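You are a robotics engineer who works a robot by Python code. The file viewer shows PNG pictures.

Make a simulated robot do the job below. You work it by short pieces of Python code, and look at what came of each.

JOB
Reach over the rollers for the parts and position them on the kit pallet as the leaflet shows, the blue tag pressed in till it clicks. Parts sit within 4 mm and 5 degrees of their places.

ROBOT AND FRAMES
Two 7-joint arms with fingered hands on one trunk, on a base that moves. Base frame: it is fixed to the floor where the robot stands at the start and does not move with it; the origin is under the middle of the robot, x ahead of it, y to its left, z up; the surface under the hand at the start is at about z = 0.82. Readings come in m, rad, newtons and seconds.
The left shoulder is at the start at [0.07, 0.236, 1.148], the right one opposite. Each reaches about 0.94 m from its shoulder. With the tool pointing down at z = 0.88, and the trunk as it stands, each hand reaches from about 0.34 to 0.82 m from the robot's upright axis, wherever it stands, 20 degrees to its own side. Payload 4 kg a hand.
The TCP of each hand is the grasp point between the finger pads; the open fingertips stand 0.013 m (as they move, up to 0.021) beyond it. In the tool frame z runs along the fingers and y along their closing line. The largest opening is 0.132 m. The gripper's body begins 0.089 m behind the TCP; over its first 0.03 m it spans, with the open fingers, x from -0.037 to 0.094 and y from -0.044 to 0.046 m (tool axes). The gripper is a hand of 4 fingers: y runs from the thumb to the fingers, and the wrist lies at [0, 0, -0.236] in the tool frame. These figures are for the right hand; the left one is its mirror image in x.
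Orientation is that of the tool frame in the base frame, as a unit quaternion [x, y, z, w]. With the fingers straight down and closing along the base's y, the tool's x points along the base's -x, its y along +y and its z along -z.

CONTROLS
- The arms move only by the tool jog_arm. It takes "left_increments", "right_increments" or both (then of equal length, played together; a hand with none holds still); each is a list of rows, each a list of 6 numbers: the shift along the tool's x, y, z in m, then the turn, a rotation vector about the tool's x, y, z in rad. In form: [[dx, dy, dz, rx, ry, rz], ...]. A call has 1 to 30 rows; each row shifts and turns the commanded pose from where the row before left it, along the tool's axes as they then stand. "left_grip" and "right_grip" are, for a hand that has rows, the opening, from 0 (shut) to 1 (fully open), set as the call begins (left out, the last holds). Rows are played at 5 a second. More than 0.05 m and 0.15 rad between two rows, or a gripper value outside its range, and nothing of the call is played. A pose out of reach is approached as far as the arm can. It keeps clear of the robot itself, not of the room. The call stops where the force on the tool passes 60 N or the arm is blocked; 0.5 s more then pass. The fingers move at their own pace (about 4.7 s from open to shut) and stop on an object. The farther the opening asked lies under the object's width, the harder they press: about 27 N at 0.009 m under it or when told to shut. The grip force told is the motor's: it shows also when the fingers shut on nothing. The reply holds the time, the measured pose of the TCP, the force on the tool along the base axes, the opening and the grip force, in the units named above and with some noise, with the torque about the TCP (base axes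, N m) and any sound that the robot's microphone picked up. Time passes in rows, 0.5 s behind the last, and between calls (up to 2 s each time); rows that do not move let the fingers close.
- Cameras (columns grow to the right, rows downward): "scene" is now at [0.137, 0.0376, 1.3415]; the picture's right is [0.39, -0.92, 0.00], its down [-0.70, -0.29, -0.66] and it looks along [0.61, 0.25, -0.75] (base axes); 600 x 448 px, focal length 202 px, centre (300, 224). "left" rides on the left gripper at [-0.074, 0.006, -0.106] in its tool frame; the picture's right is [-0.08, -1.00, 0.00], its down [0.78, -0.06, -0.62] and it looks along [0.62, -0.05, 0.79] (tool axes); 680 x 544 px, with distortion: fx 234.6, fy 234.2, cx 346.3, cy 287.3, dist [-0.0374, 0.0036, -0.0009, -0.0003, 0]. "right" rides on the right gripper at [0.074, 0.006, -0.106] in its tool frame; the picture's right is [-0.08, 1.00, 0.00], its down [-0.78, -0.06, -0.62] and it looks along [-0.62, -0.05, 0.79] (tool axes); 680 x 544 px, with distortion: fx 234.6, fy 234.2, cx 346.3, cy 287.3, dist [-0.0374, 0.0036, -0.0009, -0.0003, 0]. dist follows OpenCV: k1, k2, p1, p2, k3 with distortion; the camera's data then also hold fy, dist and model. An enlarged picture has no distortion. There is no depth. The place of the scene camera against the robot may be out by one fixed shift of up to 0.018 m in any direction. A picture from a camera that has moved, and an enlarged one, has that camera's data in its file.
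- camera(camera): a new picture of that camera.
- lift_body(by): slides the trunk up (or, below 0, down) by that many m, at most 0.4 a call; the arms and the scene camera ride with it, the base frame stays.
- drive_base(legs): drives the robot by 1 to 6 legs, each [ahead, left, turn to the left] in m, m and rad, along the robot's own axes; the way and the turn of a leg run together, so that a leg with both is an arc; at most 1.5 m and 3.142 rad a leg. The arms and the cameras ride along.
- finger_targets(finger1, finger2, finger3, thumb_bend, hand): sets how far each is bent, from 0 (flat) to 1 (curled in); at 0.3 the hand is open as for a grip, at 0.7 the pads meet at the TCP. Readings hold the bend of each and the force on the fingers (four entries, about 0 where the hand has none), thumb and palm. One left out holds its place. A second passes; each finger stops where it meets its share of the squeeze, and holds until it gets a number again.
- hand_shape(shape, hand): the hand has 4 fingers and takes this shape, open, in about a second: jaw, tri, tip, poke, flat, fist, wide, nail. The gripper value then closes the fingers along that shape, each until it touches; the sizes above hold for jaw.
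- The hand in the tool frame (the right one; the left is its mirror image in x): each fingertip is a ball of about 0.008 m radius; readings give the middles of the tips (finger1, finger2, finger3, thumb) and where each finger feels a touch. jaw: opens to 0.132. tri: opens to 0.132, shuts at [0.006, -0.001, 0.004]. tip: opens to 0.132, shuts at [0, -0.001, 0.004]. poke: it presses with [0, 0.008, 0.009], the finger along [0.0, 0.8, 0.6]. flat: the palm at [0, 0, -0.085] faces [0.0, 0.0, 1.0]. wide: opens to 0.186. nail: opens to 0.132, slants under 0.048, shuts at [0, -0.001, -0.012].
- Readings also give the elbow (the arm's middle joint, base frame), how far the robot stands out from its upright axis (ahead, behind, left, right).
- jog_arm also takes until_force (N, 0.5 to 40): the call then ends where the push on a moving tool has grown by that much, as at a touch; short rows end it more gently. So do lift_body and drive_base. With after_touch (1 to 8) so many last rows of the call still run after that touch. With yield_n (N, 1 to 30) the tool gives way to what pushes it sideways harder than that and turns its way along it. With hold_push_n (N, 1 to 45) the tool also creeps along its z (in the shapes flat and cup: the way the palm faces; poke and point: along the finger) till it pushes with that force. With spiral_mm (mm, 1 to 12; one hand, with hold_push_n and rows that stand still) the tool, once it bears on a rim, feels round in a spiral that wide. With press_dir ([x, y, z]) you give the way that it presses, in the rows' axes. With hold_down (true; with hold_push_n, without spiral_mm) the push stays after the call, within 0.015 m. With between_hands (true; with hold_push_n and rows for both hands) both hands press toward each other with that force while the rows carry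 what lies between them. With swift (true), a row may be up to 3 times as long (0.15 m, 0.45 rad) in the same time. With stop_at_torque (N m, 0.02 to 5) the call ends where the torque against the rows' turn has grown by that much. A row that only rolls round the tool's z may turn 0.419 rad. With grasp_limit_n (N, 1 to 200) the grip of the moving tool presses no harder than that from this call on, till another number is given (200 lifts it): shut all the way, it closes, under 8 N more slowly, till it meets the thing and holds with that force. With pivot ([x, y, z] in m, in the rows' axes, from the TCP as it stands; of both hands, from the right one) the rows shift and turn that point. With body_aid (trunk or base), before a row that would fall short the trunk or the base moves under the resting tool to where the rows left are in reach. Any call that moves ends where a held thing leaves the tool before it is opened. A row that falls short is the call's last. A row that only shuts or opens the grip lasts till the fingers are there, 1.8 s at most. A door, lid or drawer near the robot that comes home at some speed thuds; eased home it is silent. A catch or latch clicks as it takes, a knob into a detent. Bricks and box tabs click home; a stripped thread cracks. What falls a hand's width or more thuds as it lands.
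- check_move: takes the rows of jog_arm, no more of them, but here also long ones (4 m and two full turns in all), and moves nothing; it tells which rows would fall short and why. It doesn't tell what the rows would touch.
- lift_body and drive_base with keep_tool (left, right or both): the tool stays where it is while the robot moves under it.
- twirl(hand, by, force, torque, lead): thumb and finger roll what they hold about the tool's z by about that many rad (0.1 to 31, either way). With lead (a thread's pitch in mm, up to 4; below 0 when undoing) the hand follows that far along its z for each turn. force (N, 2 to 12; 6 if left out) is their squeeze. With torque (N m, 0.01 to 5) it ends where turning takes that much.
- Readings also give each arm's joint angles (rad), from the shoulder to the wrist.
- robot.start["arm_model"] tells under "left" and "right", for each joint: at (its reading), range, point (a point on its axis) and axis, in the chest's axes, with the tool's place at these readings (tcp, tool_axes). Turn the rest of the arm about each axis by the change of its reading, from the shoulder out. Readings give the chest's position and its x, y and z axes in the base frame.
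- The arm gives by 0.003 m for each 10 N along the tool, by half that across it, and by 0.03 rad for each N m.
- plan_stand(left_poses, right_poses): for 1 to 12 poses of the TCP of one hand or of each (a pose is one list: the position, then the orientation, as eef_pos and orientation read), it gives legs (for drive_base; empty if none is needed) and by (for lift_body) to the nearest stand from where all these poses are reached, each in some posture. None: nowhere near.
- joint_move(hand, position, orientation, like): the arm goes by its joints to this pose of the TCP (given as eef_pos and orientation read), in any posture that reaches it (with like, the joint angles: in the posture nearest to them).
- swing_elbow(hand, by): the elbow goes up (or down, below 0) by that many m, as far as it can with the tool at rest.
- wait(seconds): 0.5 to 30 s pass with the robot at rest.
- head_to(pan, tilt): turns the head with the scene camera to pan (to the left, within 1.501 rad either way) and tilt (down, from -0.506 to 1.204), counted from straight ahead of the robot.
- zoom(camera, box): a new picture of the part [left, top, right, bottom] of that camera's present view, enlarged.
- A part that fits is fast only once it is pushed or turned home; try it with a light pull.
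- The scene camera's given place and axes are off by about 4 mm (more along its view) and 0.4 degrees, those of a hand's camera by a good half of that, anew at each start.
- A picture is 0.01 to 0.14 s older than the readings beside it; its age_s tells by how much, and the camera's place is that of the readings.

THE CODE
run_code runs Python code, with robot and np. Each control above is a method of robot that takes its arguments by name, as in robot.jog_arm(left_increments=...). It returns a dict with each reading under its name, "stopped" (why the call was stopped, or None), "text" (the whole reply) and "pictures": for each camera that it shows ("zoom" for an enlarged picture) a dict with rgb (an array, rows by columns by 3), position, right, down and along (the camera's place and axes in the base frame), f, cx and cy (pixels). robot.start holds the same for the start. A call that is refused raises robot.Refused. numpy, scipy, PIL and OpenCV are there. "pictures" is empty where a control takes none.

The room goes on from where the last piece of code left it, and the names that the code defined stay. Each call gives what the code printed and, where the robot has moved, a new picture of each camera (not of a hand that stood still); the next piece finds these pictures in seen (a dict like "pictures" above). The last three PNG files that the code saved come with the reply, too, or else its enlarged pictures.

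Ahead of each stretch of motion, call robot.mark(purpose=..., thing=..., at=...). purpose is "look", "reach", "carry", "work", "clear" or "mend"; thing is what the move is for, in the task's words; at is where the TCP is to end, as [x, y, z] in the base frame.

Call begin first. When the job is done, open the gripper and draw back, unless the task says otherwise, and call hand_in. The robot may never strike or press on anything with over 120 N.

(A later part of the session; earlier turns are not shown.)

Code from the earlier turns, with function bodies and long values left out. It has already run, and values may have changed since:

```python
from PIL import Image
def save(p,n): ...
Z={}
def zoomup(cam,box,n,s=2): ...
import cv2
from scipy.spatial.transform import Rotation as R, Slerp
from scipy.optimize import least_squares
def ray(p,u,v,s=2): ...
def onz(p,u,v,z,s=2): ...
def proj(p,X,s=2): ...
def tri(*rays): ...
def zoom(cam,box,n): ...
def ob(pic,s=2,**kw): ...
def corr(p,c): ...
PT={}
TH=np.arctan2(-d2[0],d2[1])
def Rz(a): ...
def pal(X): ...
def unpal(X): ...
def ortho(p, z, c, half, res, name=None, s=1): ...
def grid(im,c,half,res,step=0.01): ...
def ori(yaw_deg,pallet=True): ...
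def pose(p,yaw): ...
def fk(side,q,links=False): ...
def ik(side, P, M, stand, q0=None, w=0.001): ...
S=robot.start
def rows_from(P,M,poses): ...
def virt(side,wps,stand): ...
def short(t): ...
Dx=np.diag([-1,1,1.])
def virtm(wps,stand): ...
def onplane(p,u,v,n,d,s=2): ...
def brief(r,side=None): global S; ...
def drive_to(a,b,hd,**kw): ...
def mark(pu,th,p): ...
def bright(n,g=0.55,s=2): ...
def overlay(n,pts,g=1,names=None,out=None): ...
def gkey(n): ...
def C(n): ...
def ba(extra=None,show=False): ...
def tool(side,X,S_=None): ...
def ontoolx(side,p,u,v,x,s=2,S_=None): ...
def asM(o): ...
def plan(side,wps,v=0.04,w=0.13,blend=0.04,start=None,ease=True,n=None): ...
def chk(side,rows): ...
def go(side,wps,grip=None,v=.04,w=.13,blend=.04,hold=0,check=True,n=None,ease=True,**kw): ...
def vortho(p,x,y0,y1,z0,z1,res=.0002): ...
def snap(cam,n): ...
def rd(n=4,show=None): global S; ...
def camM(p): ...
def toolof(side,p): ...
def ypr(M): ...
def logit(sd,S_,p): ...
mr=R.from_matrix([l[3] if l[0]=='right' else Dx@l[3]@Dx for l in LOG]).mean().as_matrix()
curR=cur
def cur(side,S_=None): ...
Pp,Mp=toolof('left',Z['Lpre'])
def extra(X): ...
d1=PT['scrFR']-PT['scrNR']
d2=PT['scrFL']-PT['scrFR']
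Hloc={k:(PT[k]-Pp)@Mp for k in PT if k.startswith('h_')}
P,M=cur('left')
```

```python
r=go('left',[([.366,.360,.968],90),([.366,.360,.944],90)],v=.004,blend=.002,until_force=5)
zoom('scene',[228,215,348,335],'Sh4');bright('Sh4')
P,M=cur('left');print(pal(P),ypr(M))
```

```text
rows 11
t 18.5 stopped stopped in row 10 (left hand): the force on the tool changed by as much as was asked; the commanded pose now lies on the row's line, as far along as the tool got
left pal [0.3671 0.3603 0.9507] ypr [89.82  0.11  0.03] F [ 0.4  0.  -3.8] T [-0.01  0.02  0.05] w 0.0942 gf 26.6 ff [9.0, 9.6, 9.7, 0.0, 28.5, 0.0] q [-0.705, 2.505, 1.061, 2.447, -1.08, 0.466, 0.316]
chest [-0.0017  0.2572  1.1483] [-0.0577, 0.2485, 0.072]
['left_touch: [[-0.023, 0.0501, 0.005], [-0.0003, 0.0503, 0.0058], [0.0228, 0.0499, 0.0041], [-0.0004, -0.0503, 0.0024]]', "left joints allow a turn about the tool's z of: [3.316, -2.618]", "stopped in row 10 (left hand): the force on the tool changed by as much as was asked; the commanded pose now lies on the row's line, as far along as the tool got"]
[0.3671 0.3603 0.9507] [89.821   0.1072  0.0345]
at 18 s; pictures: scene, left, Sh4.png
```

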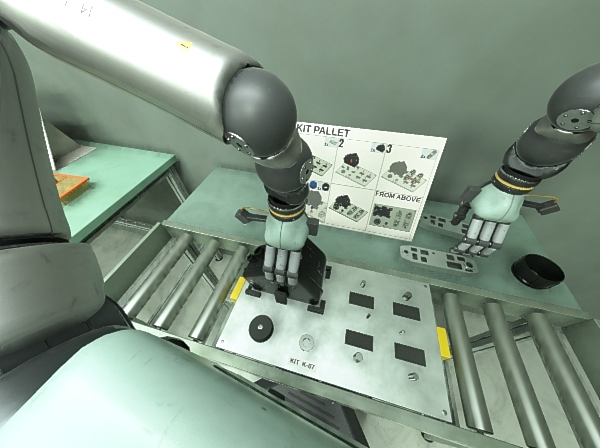

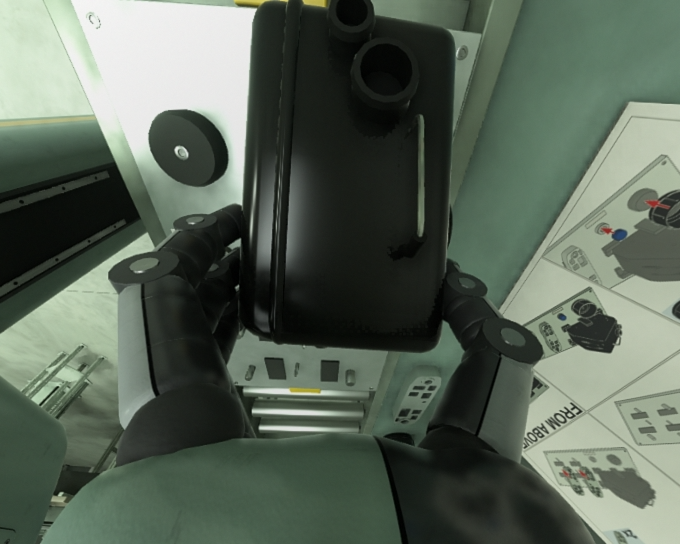

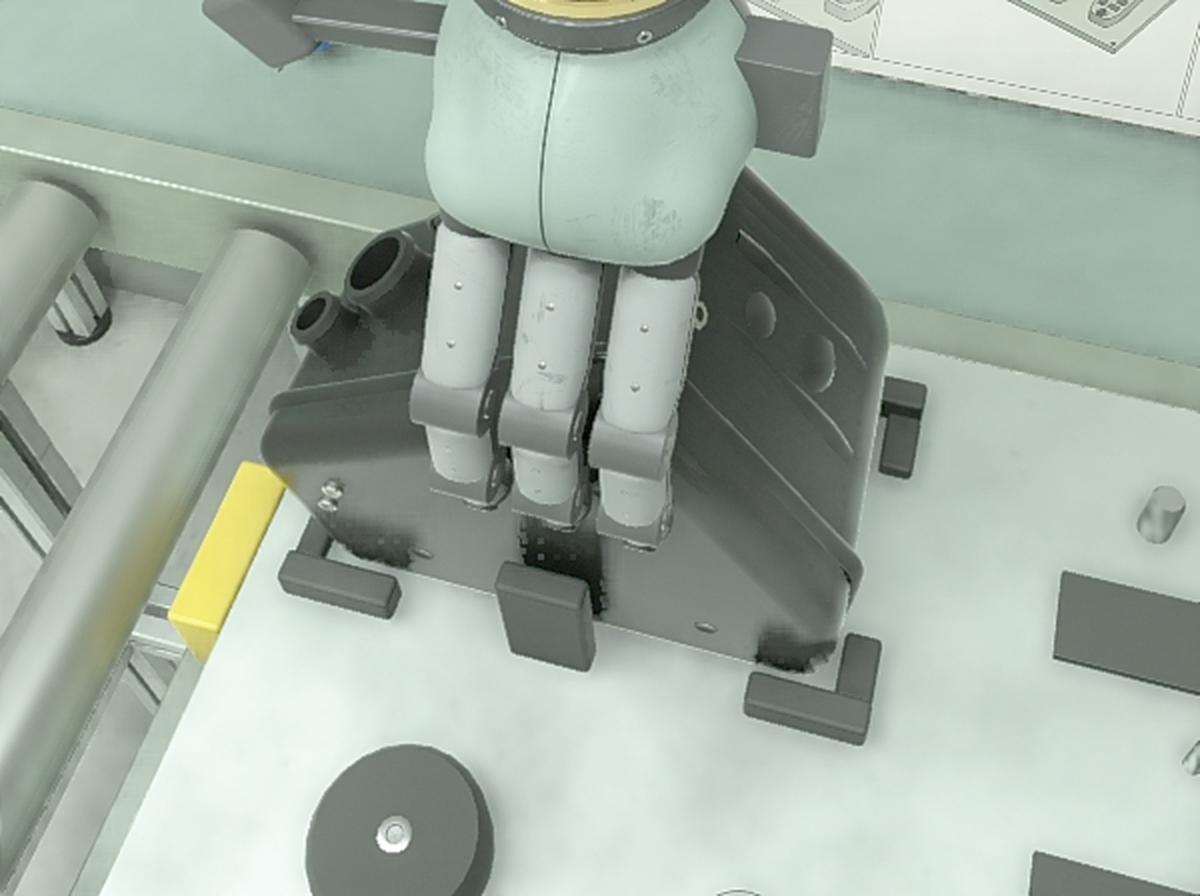

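```python
T=onz(C('Rq2'),969,960,.8408)
for z in [.819,.821,.823,.825,.827]: print(z,proj(C('Rq2'),[T[0],T[1],z]))
print('pallet corner',pal(tri(ray(C('Rq3'),1210,73),ray(C('Lpal2'),727,1003),ray(C('Lb4'),106,638),ray(C('pallet'),499.5,416.5,1))[0]))
print('pallet corner NL',pal(tri(ray(C('Lb3'),128,44),ray(C('Lpal1'),383,1081))[0]))
for k,(u,v) in dict(h_d1=(423,553),h_d2=(706,626),h_s1=(332,489)).items():
    X=P+M@Hloc[k]; print(k,pal(X),pal(onz(C('Sh4'),u,v,X[2])))
print(pal(onz(C('Sh4'),394,834,.8535)))
c=(0.34,0.368);half=(.06,.12);res=.0002
Image.fromarray(grid((255*(ortho(C('Sh4'),0.836,c,half,res)/255)**.55).astype(np.uint8),c,half,res)).save('o1.png')
```

```text
0.819 [[1006.8813  928.3666]]
0.821 [[1003.6323  931.0797]]
0.823 [[1000.3403  933.8287]]
0.825 [[997.0045 936.6144]]
0.827 [[993.6238 939.4375]]
pallet corner [0.183  0.0109 0.8322]
pallet corner NL [0.1822 0.4793 0.8331]
h_d1 [0.3171 0.4164 0.8612] [0.3173 0.4167 0.8612]
h_d2 [0.3174 0.3222 0.8608] [0.3178 0.3216 0.8608]
h_s1 [0.3152 0.44   0.8975] [0.3159 0.4412 0.8975]
[0.2376 0.3957 0.8535]
at 18 s; pictures: o1.png
```

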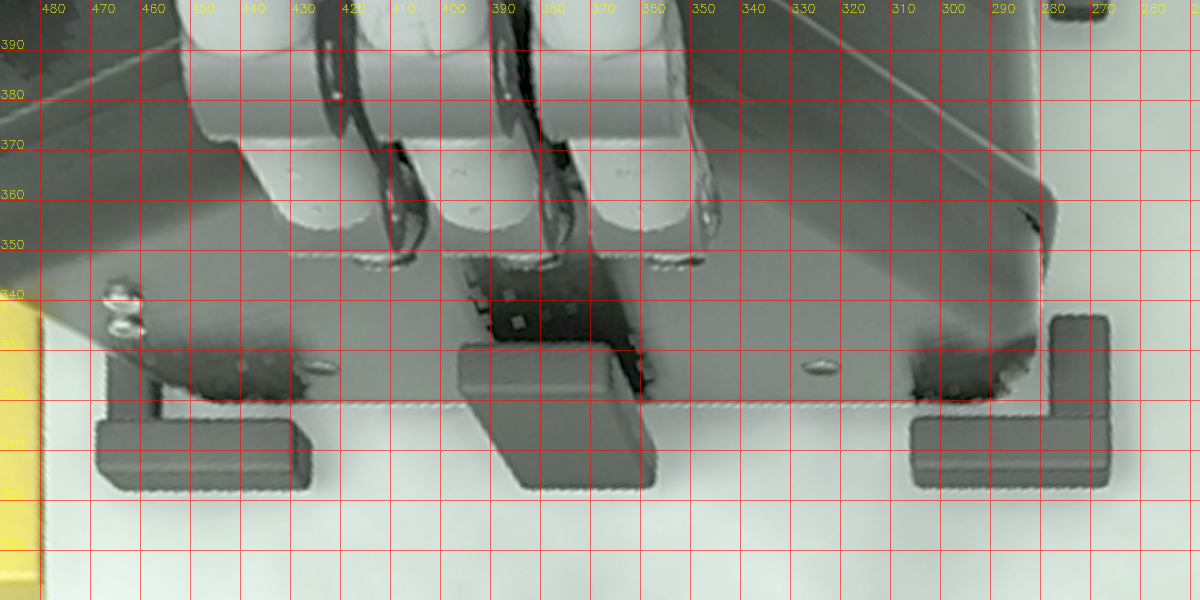

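```python
mark('clear','black housing',[.53,.564,1.0])
rows=[[0.]*6]+plan('left',[([.367,.362,1.025],90),([.53,.564,1.0],90)],v=.035,blend=.02)
print(chk('left',rows))
r=robot.jog_arm(left_increments=[[0,0,.0007,0,0,0]],left_grip=0.95); brief(r,'left')
if r['left_gripper_width']>.11: rows=rows[1:]
r=robot.jog_arm(left_increments=rows); brief(r,'left')
zoom('scene',[228,205,348,335],'Sh5');bright('Sh5')
RW=[([.5335,-.018,.836],90),([.5335,-.018,.9],90),([.317,.181,.89],0),([.317,.181,.85],0),([.317,.181,.92],0),([.678,-.089,.9],81),([.678,-.089,.836],81),([.678,-.089,.89],81),([.317,.076,.89],179.9),([.317,.076,.85],179.9),([.317,.076,.92],179.9),([.553,-.263,.93],90),([.553,-.263,.85],90)]
def chkw(side,wps): return chk(side,rows_from(*cur(side),[(unpal(p),asM(o)) for p,o in wps]))
print(chkw('right',RW))
```

```text
ok
t 20.1 stopped None
left pal [0.3664 0.3591 0.9496] ypr [89.89  0.05 -0.16] F [-0.2 -1.   0.8] T [-0.01 -0.01 -0.03] w 0.1243 gf 0.0 ff [0.0, 0.1, 0.0, 0.0, 0.0, 0.1] q [-0.707, 2.506, 1.059, 2.447, -1.079, 0.461, 0.318]
chest [-0.002   0.2571  1.1483] [-0.0577, 0.2485, 0.072]
["left joints allow a turn about the tool's z of: [3.316, -2.618]"]
t 23.4 stopped None
left pal [0.5291 0.5638 0.9998] ypr [89.83  0.18 -0.17] F [-0.3 -0.5  0.3] T [ 0.02 -0.    0.01] w 0.1253 gf 0.1 ff [0.0, 0.0, 0.0, 0.0, 0.0, 0.1] q [-0.468, 2.325, 0.508, 1.871, -1.251, 0.592, -0.667]
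chest [-0.0017  0.2567  1.1479] [-0.0577, 0.2485, 0.072]
["left joints allow a turn about the tool's z of: [2.443, -3.665]"]
ok
at 23 s; pictures: scene, left, Sh5.png
```

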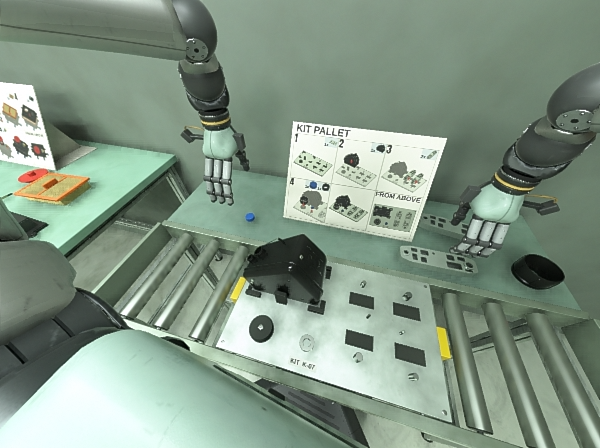

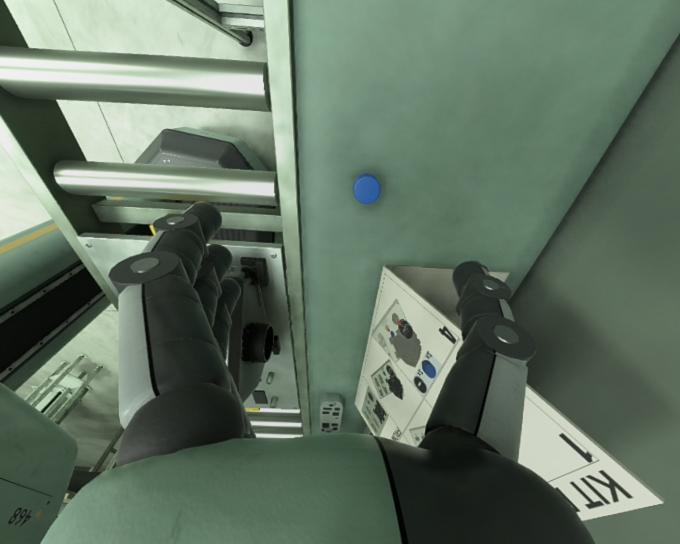

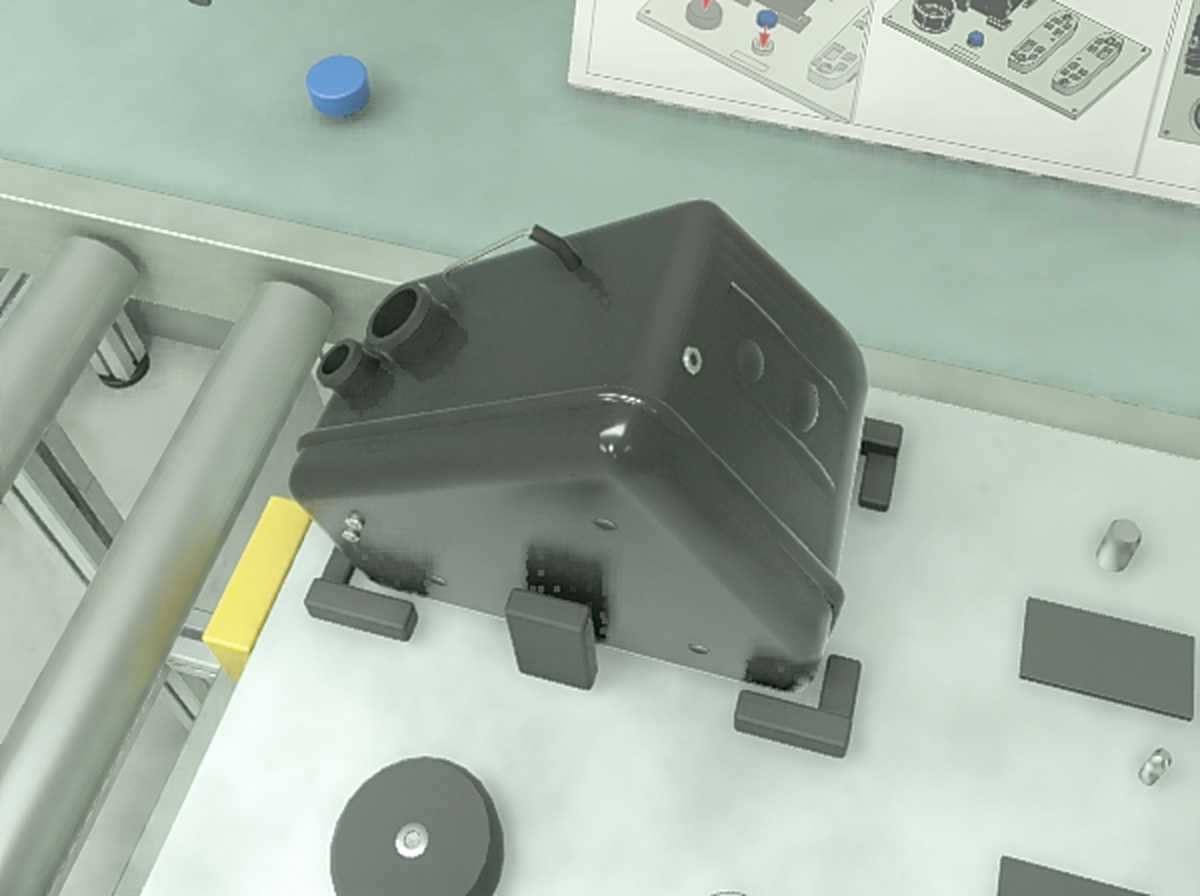

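```python
print(S['right_fingertips'])
p=C('Rq1')
cs=np.array([pal(onz(p,u,v,.8408)) for u,v in [(503,312),(818,277),(823,948),(610,960)]]);print(cs,cs.mean(0))
ax=(cs[2]+cs[3]-cs[0]-cs[1]);print(np.degrees(np.arctan2(ax[1],ax[0])))
d=pal(PT['p1s']-PT['p1b']);print(np.degrees(np.arctan2(d[1],d[0])),np.linalg.norm(d))
for k in 'AB':
    d=pal(PT['pin%sf'%k]-PT['pin%sn'%k]);print(k,np.degrees(np.arctan2(d[1],d[0])),np.linalg.norm(d))
c=(0.5335,-.018);half=(.04,.11);res=.00016
Image.fromarray(grid(ortho(p,0.8425,c,half,res),c,half,res)).save('o1.png')
print('pin dia',[np.linalg.norm(onz(C('Lb4'),u0,v,.845)-onz(C('Lb4'),u1,v,.845)) for u0,u1,v in [(1032,1110,550),(234,295,520),(624,657,490)]])
print('pin top dia',[np.linalg.norm(onz(C('Lb4'),u0,v,.8555)-onz(C('Lb4'),u1,v,.8555)) for u0,u1,v in [(1039,1104,611),(220,266,574),(620,638,542)]])
```

```text
[[0.0228, 0.0462, 0.0045], [0.0001, 0.047, 0.0048], [-0.0223, 0.0458, 0.0051], [-0.0008, -0.0479, 0.0039]]
[[ 0.5624 -0.0874  0.8408]
 [ 0.5061 -0.0882  0.8408]
 [ 0.5052  0.0523  0.8408]
 [ 0.5617  0.0517  0.8408]] [ 0.5338 -0.0179  0.8408]
90.30499995855972
89.58013319855372 0.16529026985321307
A -0.5165308777148918 0.1649178468001629
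B -0.5240312057531452 0.16500106796018632
pin dia [np.float64(0.016055435829578975), np.float64(0.012249678441387454), np.float64(0.00654973369381071)]
pin top dia [np.float64(0.01321819520302509), np.float64(0.00908169121529833), np.float64(0.0035077788889357462)]
at 23 s; pictures: o1.png
```

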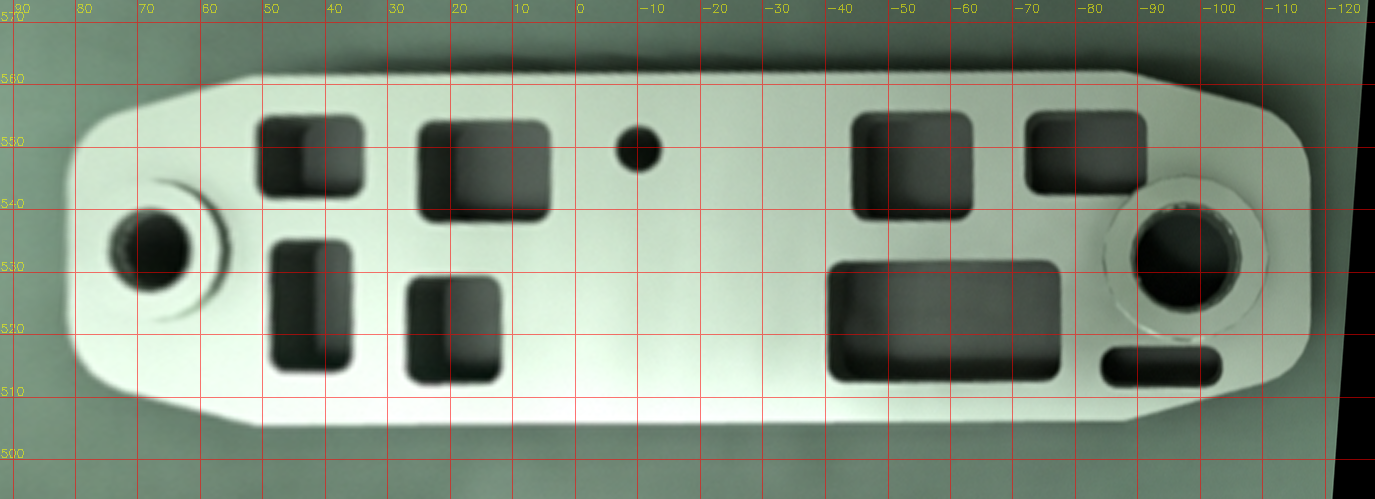

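```python
mark('reach','first plate',[.5338,-.0179,.837])
r=go('right',[([.5338,-.0179,.837],90.3)],v=.025)
snap('right','Rg1'); P,M=cur('right')
if r['stopped'] is None and np.abs(pal(P)-[.5338,-.0179,.837]).max()<.003:
    r=robot.jog_arm(right_increments=[[0.]*6],right_grip=0.0); brief(r,'right'); print(r['right_fingertips'])
    snap('right','Rg1b')
```

```text
rows 7
t 25.2 stopped None
right pal [ 0.5329 -0.0163  0.8359] ypr [90.51 -0.    0.03] F [ 0.1 -0.   0.1] T [-0.02 -0.01  0.  ] w 0.0766 gf 0.0 ff [0.0, 0.0, 0.0, 0.0, 0.1, 0.0] q [1.976, 0.494, -2.213, 1.628, -1.107, 0.326, -0.621]
chest [-0.0014  0.2565  1.1477] [-0.0577, 0.2485, 0.072]
["right joints allow a turn about the tool's z of: [3.665, -2.443]"]
t 27.0 stopped None
right pal [ 0.533  -0.0163  0.8358] ypr [90.51 -0.02  0.04] F [0.2 0.2 0. ] T [-0.02  0.08  0.03] w 0.0505 gf 27.4 ff [8.2, 8.2, 8.1, 0.1, 24.1, 0.1] q [1.976, 0.494, -2.213, 1.628, -1.107, 0.326, -0.621]
chest [-0.0014  0.2565  1.1476] [-0.0577, 0.2485, 0.072]
['right_touch: [[0.0225, 0.0264, 0.005], [-0.0001, 0.0272, 0.0056], [-0.0233, 0.0268, 0.0053], [0.0, -0.0292, 0.0028]]', "right joints allow a turn about the tool's z of: [3.665, -2.443]"]
[[0.0228, 0.0335, 0.0052], [0.0002, 0.0337, 0.0052], [-0.0237, 0.0332, 0.0049], [0.0004, -0.0353, 0.0028]]
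at 27 s; pictures: scene, right
```

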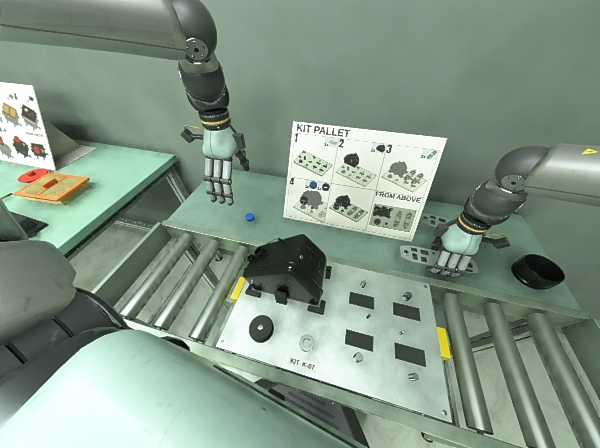

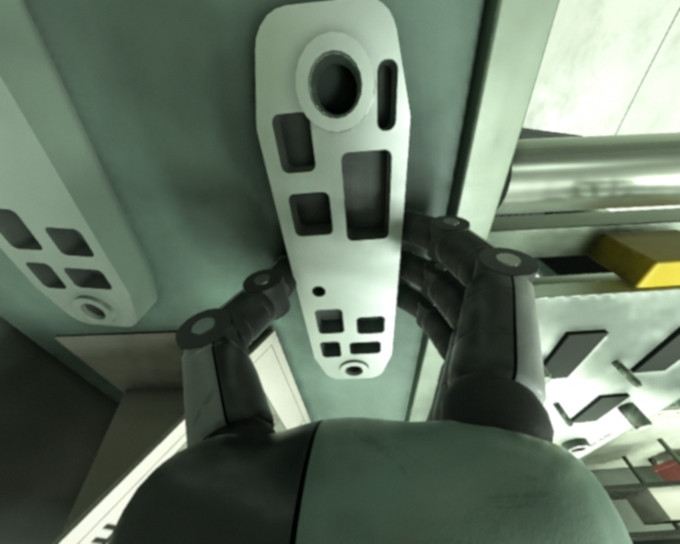

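```python
zoom('right',[280,15,410,150],'Rg1big');zoom('right',[295,275,405,390],'Rg1small')
Pg,Mg=cur('right')
def fit2d(A,B):
    A=np.array(A)[:,:2];B=np.array(B)[:,:2];a=A-A.mean(0);b=B-B.mean(0)
    th=np.arctan2((a[:,0]*b[:,1]-a[:,1]*b[:,0]).sum(),(a*b).sum()); Rm=Rz(th)
    t=B.mean(0)-Rm[:2,:2]@A.mean(0); return Rm,np.r_[t,0],(A@Rm[:2,:2].T+t-B)
Rm,t,res=fit2d([PT['p1b'],PT['p1m'],PT['p1s']],[PT['pinAn'],PT['pinAm'],PT['pinAf']])
Pt=pal(Rm@Pg+t);Mt=Rm@Mg;print(Pt,ypr(Mt),res)
mark('carry','first plate',[Pt[0],Pt[1],.852])
r=go('right',[([.533,-.016,.89],90.5),([Pt[0],Pt[1],.897],Mt),([Pt[0],Pt[1],.879],Mt)],v=.03,blend=.015)
zoom('right',[280,15,410,150],'Rh1big');bright('Rh1big',.7)
zoom('scene',[325,255,415,375],'Sa1');overlay('Sa1',list(PT.values()),.8)
```

```text
[0.3184 0.1818 0.8358] [ 0.4231 -0.0199  0.0382] [[-0.0001 -0.0001]
 [-0.0002  0.    ]
 [ 0.0003  0.    ]]
rows 17
t 30.2 stopped stopped in row 15 (right hand): the held thing left the tool; the commanded pose is now the measured one
right pal [0.3438 0.158  0.8971] ypr [11.01 -0.24 -0.09] F [-1.   0.3  0.9] T [-0.02  0.    0.01] w 0.0202 gf 0.0 ff [0.0, 0.1, 0.0, 0.0, 0.0, 0.1] q [2.032, 0.351, -1.813, 2.278, -1.23, 0.271, 1.59]
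chest [-0.0026  0.2585  1.1483] [-0.0577, 0.2485, 0.072]
["right joints allow a turn about the tool's z of: [1.396, -4.538]", 'stopped in row 15 (right hand): the held thing left the tool; the commanded pose is now the measured one']
at 31 s; pictures: scene, right, Rg1small.png, Rh1big.png, Sa1.png
```

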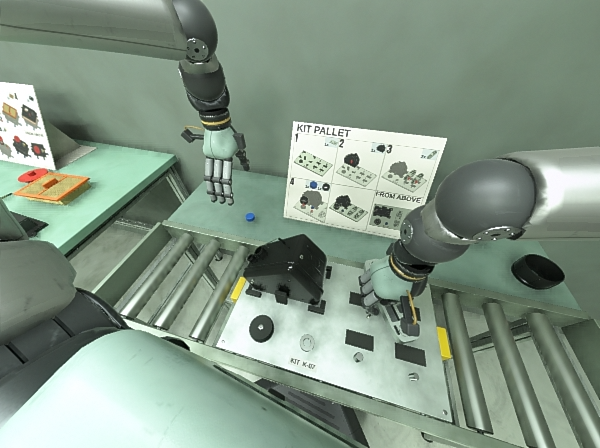

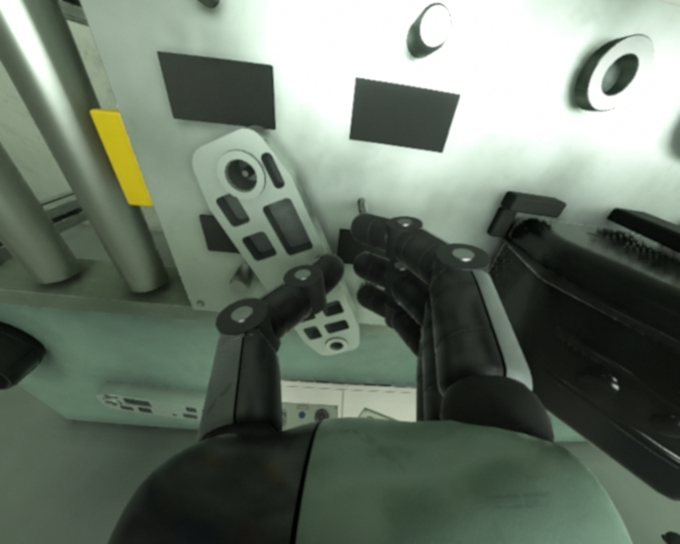

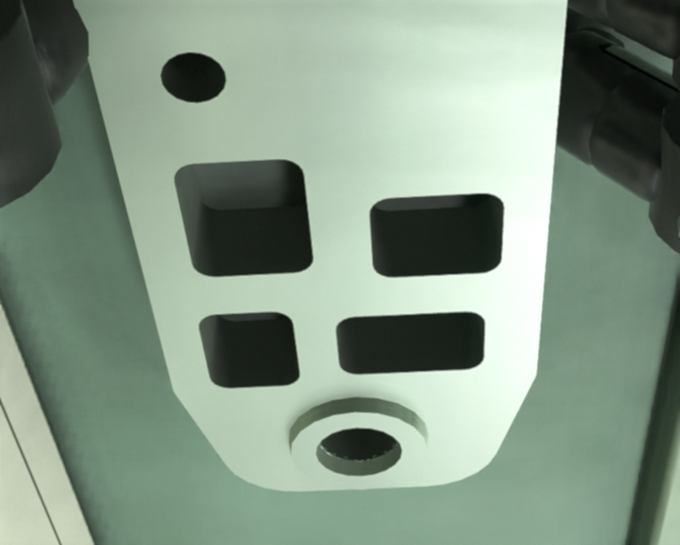

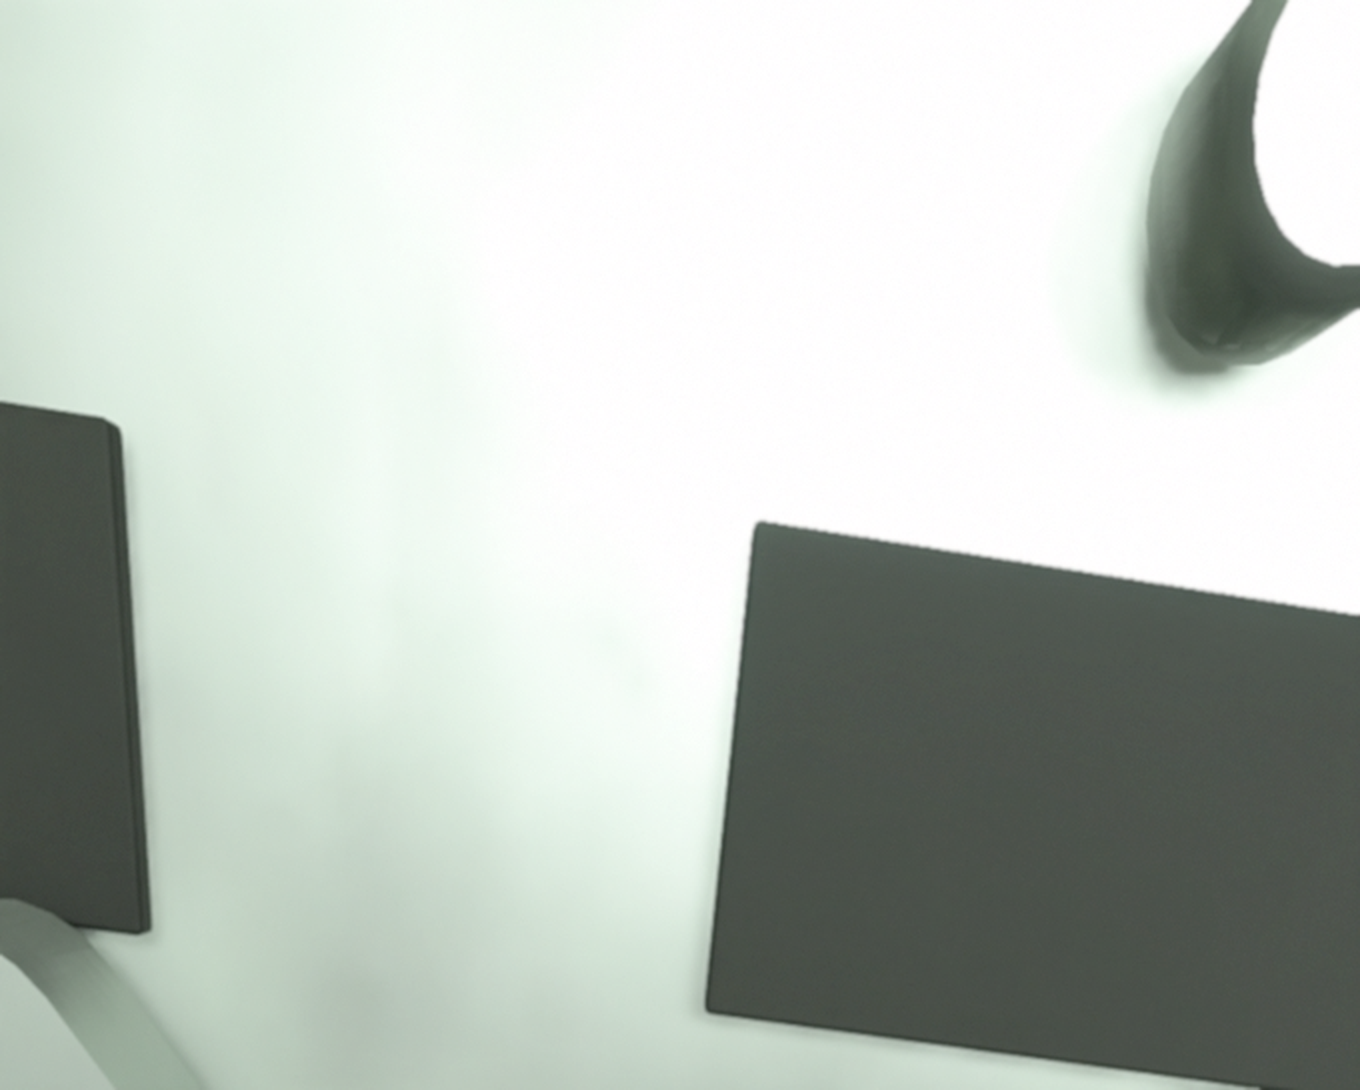

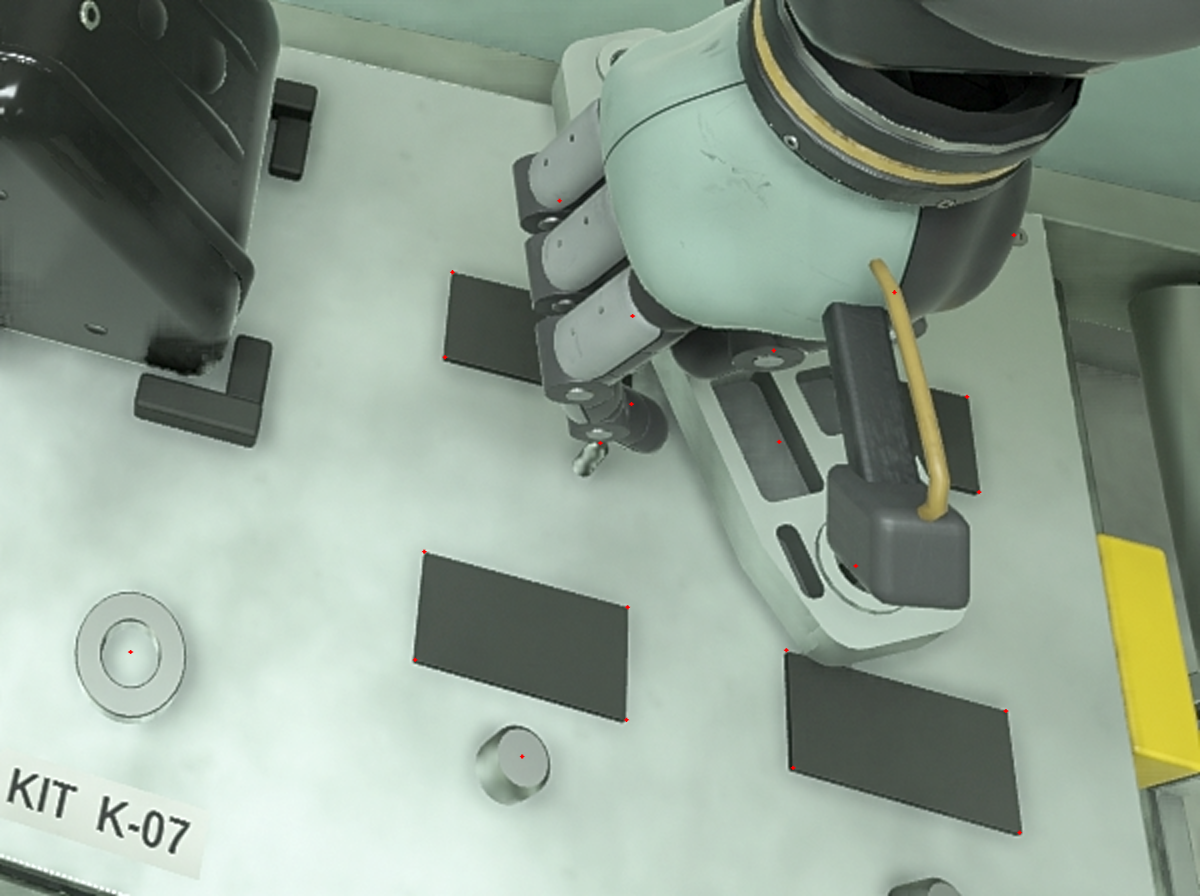

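```python
zoom('right',[170,110,390,370],'Rf1');overlay('Rf1',[v for k,v in PT.items() if k[:3] in('pin','pad','scr')],.7)
a=Z['Rg1']['rgb'][0:400,220:460];b=Z['Rg1b']['rgb'][0:400,220:460]
m=np.dstack([a.mean(2),b.mean(2),b.mean(2)]).astype(np.uint8)
Image.fromarray(cv2.resize(np.hstack([a,b,m]),None,fx=2.4,fy=2.4,interpolation=cv2.INTER_CUBIC)).save('o1.png')
zoom('left',[235,360,325,432],'Lf1');bright('Lf1',.7)
```

```text
at 31 s; pictures: Rf1.png, o1.png, Lf1.png
```

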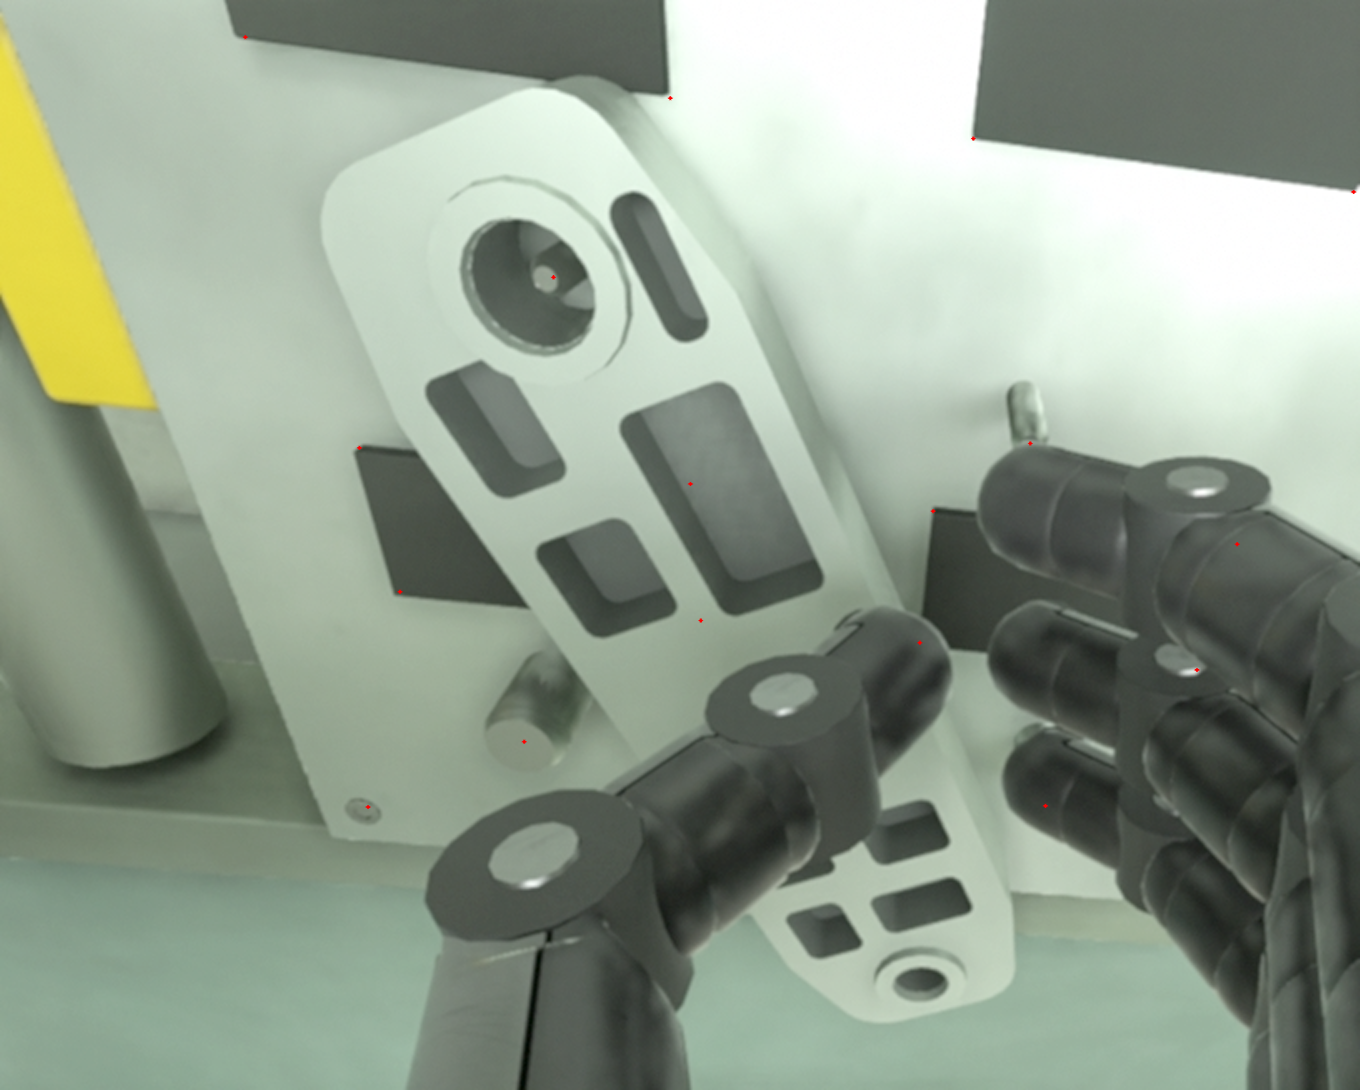

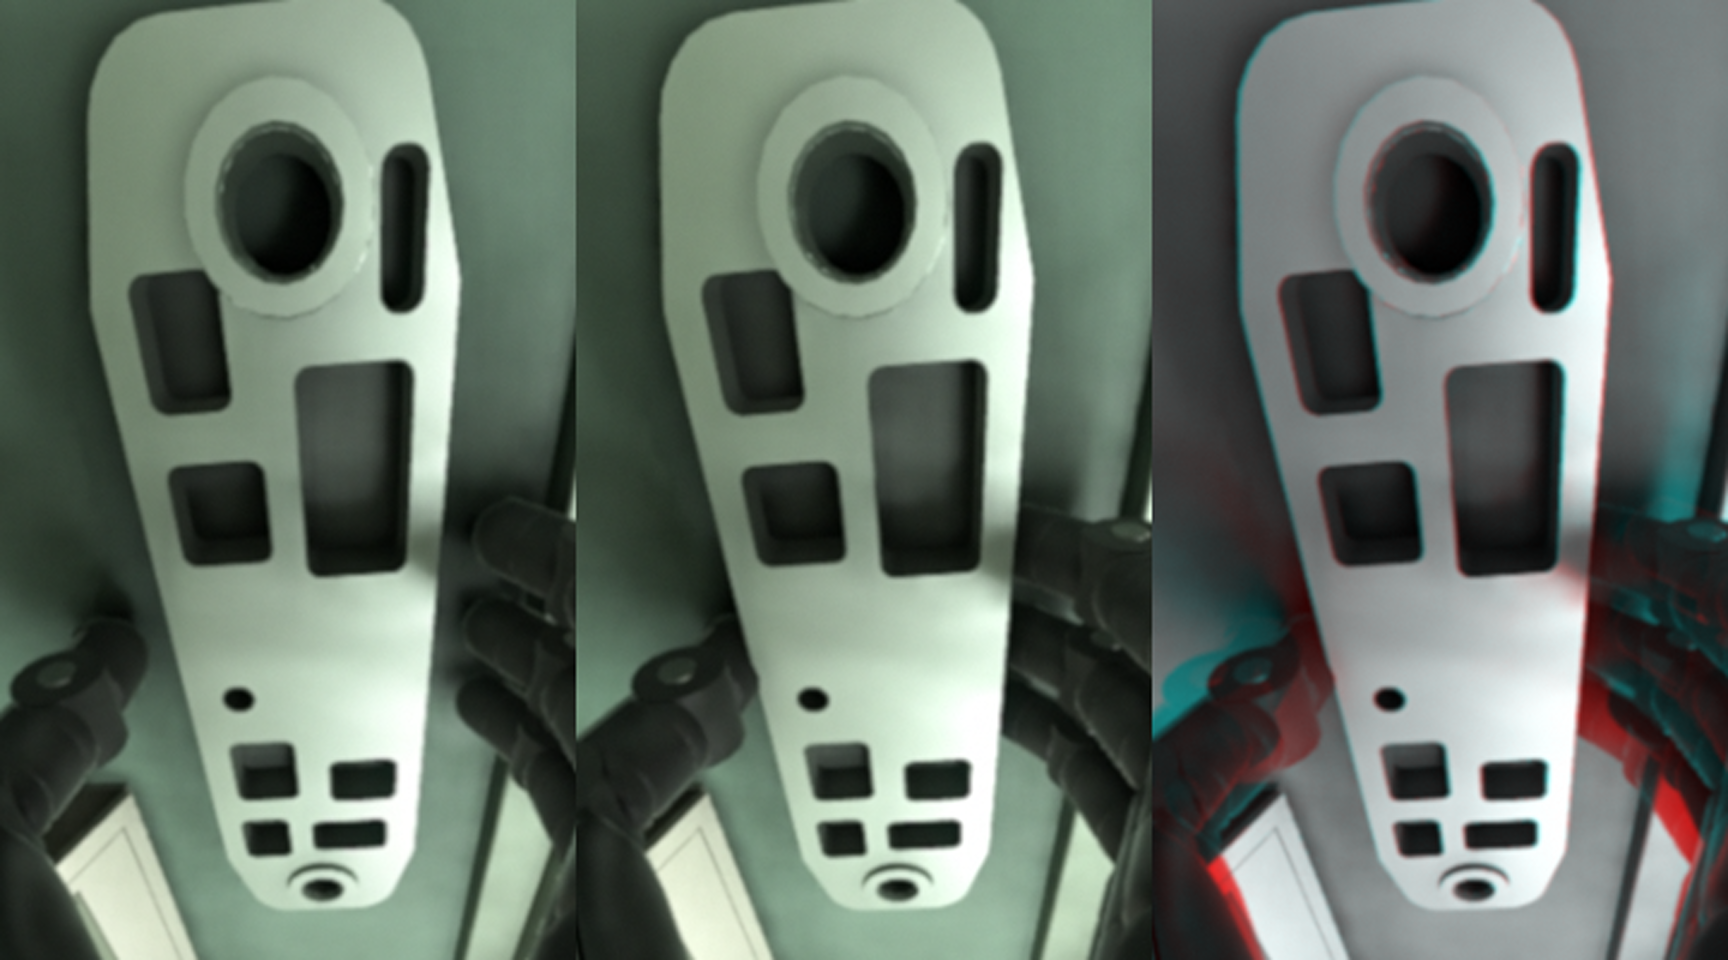

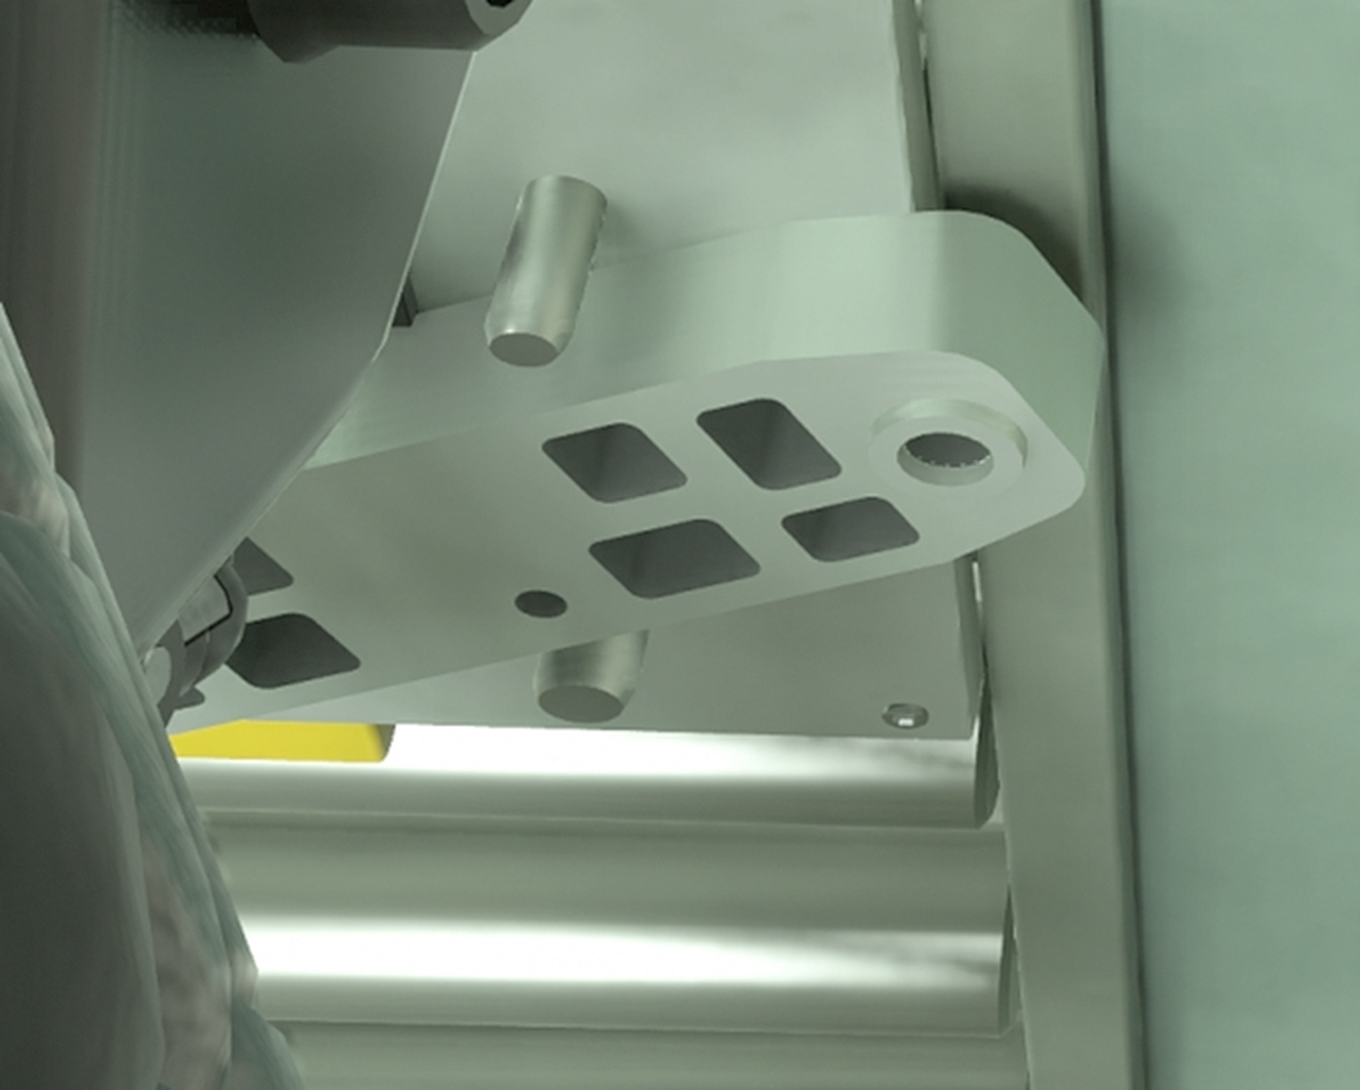

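```python
ob('Rf1',scrFR=(363,810),pinBm=(545,279),pinBf=(520,744),padBn_fr=(236,36),padBn_fl=(664,94),padAn_fl=(973,138),padAn_fr=(1354,191),padBf_nr=(355,449),padBf_fr=(395,594),padAf_nr=(934,511))
ob('Lf1',scrFR=(905,716),pinAf=(523,349),pinBf=(580,703))
ba(extra)
c0=unpal([.5338,-.0179,.8408]);Mpl=Rz(TH+np.radians(90.3))
PL={k:(PT['p1'+k]-c0)@Mpl for k in 'sbm'}
for k,cc in zip(['bR','bL','sL','sR'],cs): PL[k]=(unpal(cc)-c0)@Mpl
print(PL)
def fitplate(obs,x0):
    def f(x):
        Mm=R.from_rotvec(x[3:]).as_matrix(); r=[]
        for pic,k,u,v in obs:
            o,d=ray(C(pic),u,v); w=x[:3]+Mm@PL[k]-o; r+=list(w-d*(w@d))
        return np.array(r)*1000
    s=least_squares(f,x0); Mm=R.from_rotvec(s.x[3:]).as_matrix()
    print('plate',pal(s.x[:3]),R.from_matrix(Rz(-TH)@Mm).as_euler('ZYX',degrees=True),np.round(np.linalg.norm(s.fun.reshape(-1,3),axis=1),2))
    return s.x[:3],Mm
cf,Mf=fitplate([('Rf1','b',529,287),('Rf1','s',921,984),('Rf1','bL',737,290),('Rf1','sL',1011,900),('Lf1','s',945,458),('Lf1','m',541,604),('Lf1','sL',765,361),('Sa1','bL',757,535)],np.r_[unpal([.385,.12,.857]),0,0,TH+.4])
for k in ['pinBf','pinAf','pinAm','pinBm','padAf_fr','padAf_nr','padBf_fl','padBf_fr']: print(k,(PT[k]-cf)@Mf)
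print(S['right_fingertips'])
for (u,v,x) in [(203,327,.012),(259,279,.011),(508,259,.034),(449,223,.033)]:
    print(tool('right',onplane(C('Rg1b'),u,v,Mg[:,0],Pg@Mg[:,0]+x,1),{'right_eef_pos':Pg,'right_orientation':R.from_matrix(Mg).as_quat()}))
```

```text
rms mm 5.864887613419468 worst [('padAn_fl', 'Rf1', 59.39), ('padAn_fr', 'Rf1', 55.05), ('pinBm', 'Lpal2', 0.78), ('pinBn', 'Lpal2', 0.78)]
{'scene': array([-0.0063, -0.0031,  0.0092,  0.0004,  0.0003, -0.0016]), 'left': array([ 0.0003, -0.0002,  0.0022, -0.0039,  0.004 , -0.0003]), 'right': array([-0.0015,  0.0009, -0.001 , -0.    ,  0.0025, -0.0005])}
jit [('left', array([ 0.6,  0.1, -0.1, -0.9,  0.9,  0.2])), ('left', array([ 0.2, -0.2, -0.2,  0.8,  0.2,  0.1])), ('left', array([-0.1, -0.1,  0. ,  0.4, -0.3,  0.1])), ('left', array([-0.3,  0. ,  0.3, -0.5, -0.2, -0.4])), ('left', array([-0.3,  0.1,  0. , -0.1, -0.3, -0. ])), ('right', array([ 0.2, -0.2,  0.9, -0.1, -0.5,  0.1])), ('right', array([-0.5, -0.1,  0.3,  0.5, -0.5,  0.1])), ('right', array([-0.1,  0.2, -0.7, -0. , -0.1, -0.1])), ('right', array([ 0.3,  0.1, -0.4, -0.4,  1.8, -0.1])), ('scene', array([ 0.1,  0.1,  0.3,  0.1,  0.3, -0.3])), ('scene', array([ 0.3, -0.2, -0.6,  0.7,  0.4, -0.3])), ('scene', array([-0.4,  0.1,  0.2, -0.8, -0.8,  0.6]))]
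{'s': array([0.0854, 0.0001, 0.0025]), 'b': array([-0.0795,  0.0023,  0.0026]), 'm': array([ 0.0083, -0.0156,  0.001 ]), 'bR': array([-0.0696, -0.0282, -0.    ]), 'bL': array([-0.0702,  0.0281, -0.    ]), 'sL': array([ 0.0704,  0.0282, -0.    ]), 'sR': array([ 0.0695, -0.0283, -0.    ])}
plate [0.3824 0.1244 0.8585] [24.7673  2.1088 -2.7848] [0.8  0.51 0.25 1.81 1.05 0.72 0.8  2.33]
pinBf [-0.0074 -0.0512 -0.0052]
pinAf [0.0415 0.0436 0.0012]
pinAm [-0.0348  0.0613 -0.0009]
pinBm [-0.0796  0.0019 -0.0055]
padAf_fr [ 0.0069  0.0282 -0.0199]
padAf_nr [-0.0199  0.0405 -0.0203]
padBf_fl [-0.0118 -0.0128 -0.0229]
padBf_fr [-0.0365 -0.067  -0.0262]
[[0.0226, 0.0195, 0.0061], [-0.0001, 0.0191, 0.0051], [-0.0229, 0.0191, 0.0058], [0.0001, -0.0156, 0.0024]]
[ 0.012  -0.0546 -0.0472]
[ 0.011  -0.0422 -0.0161]
[ 0.034   0.0508 -0.0471]
[ 0.033   0.0437 -0.0164]
at 31 s; pictures: none, as the robot has not moved
```

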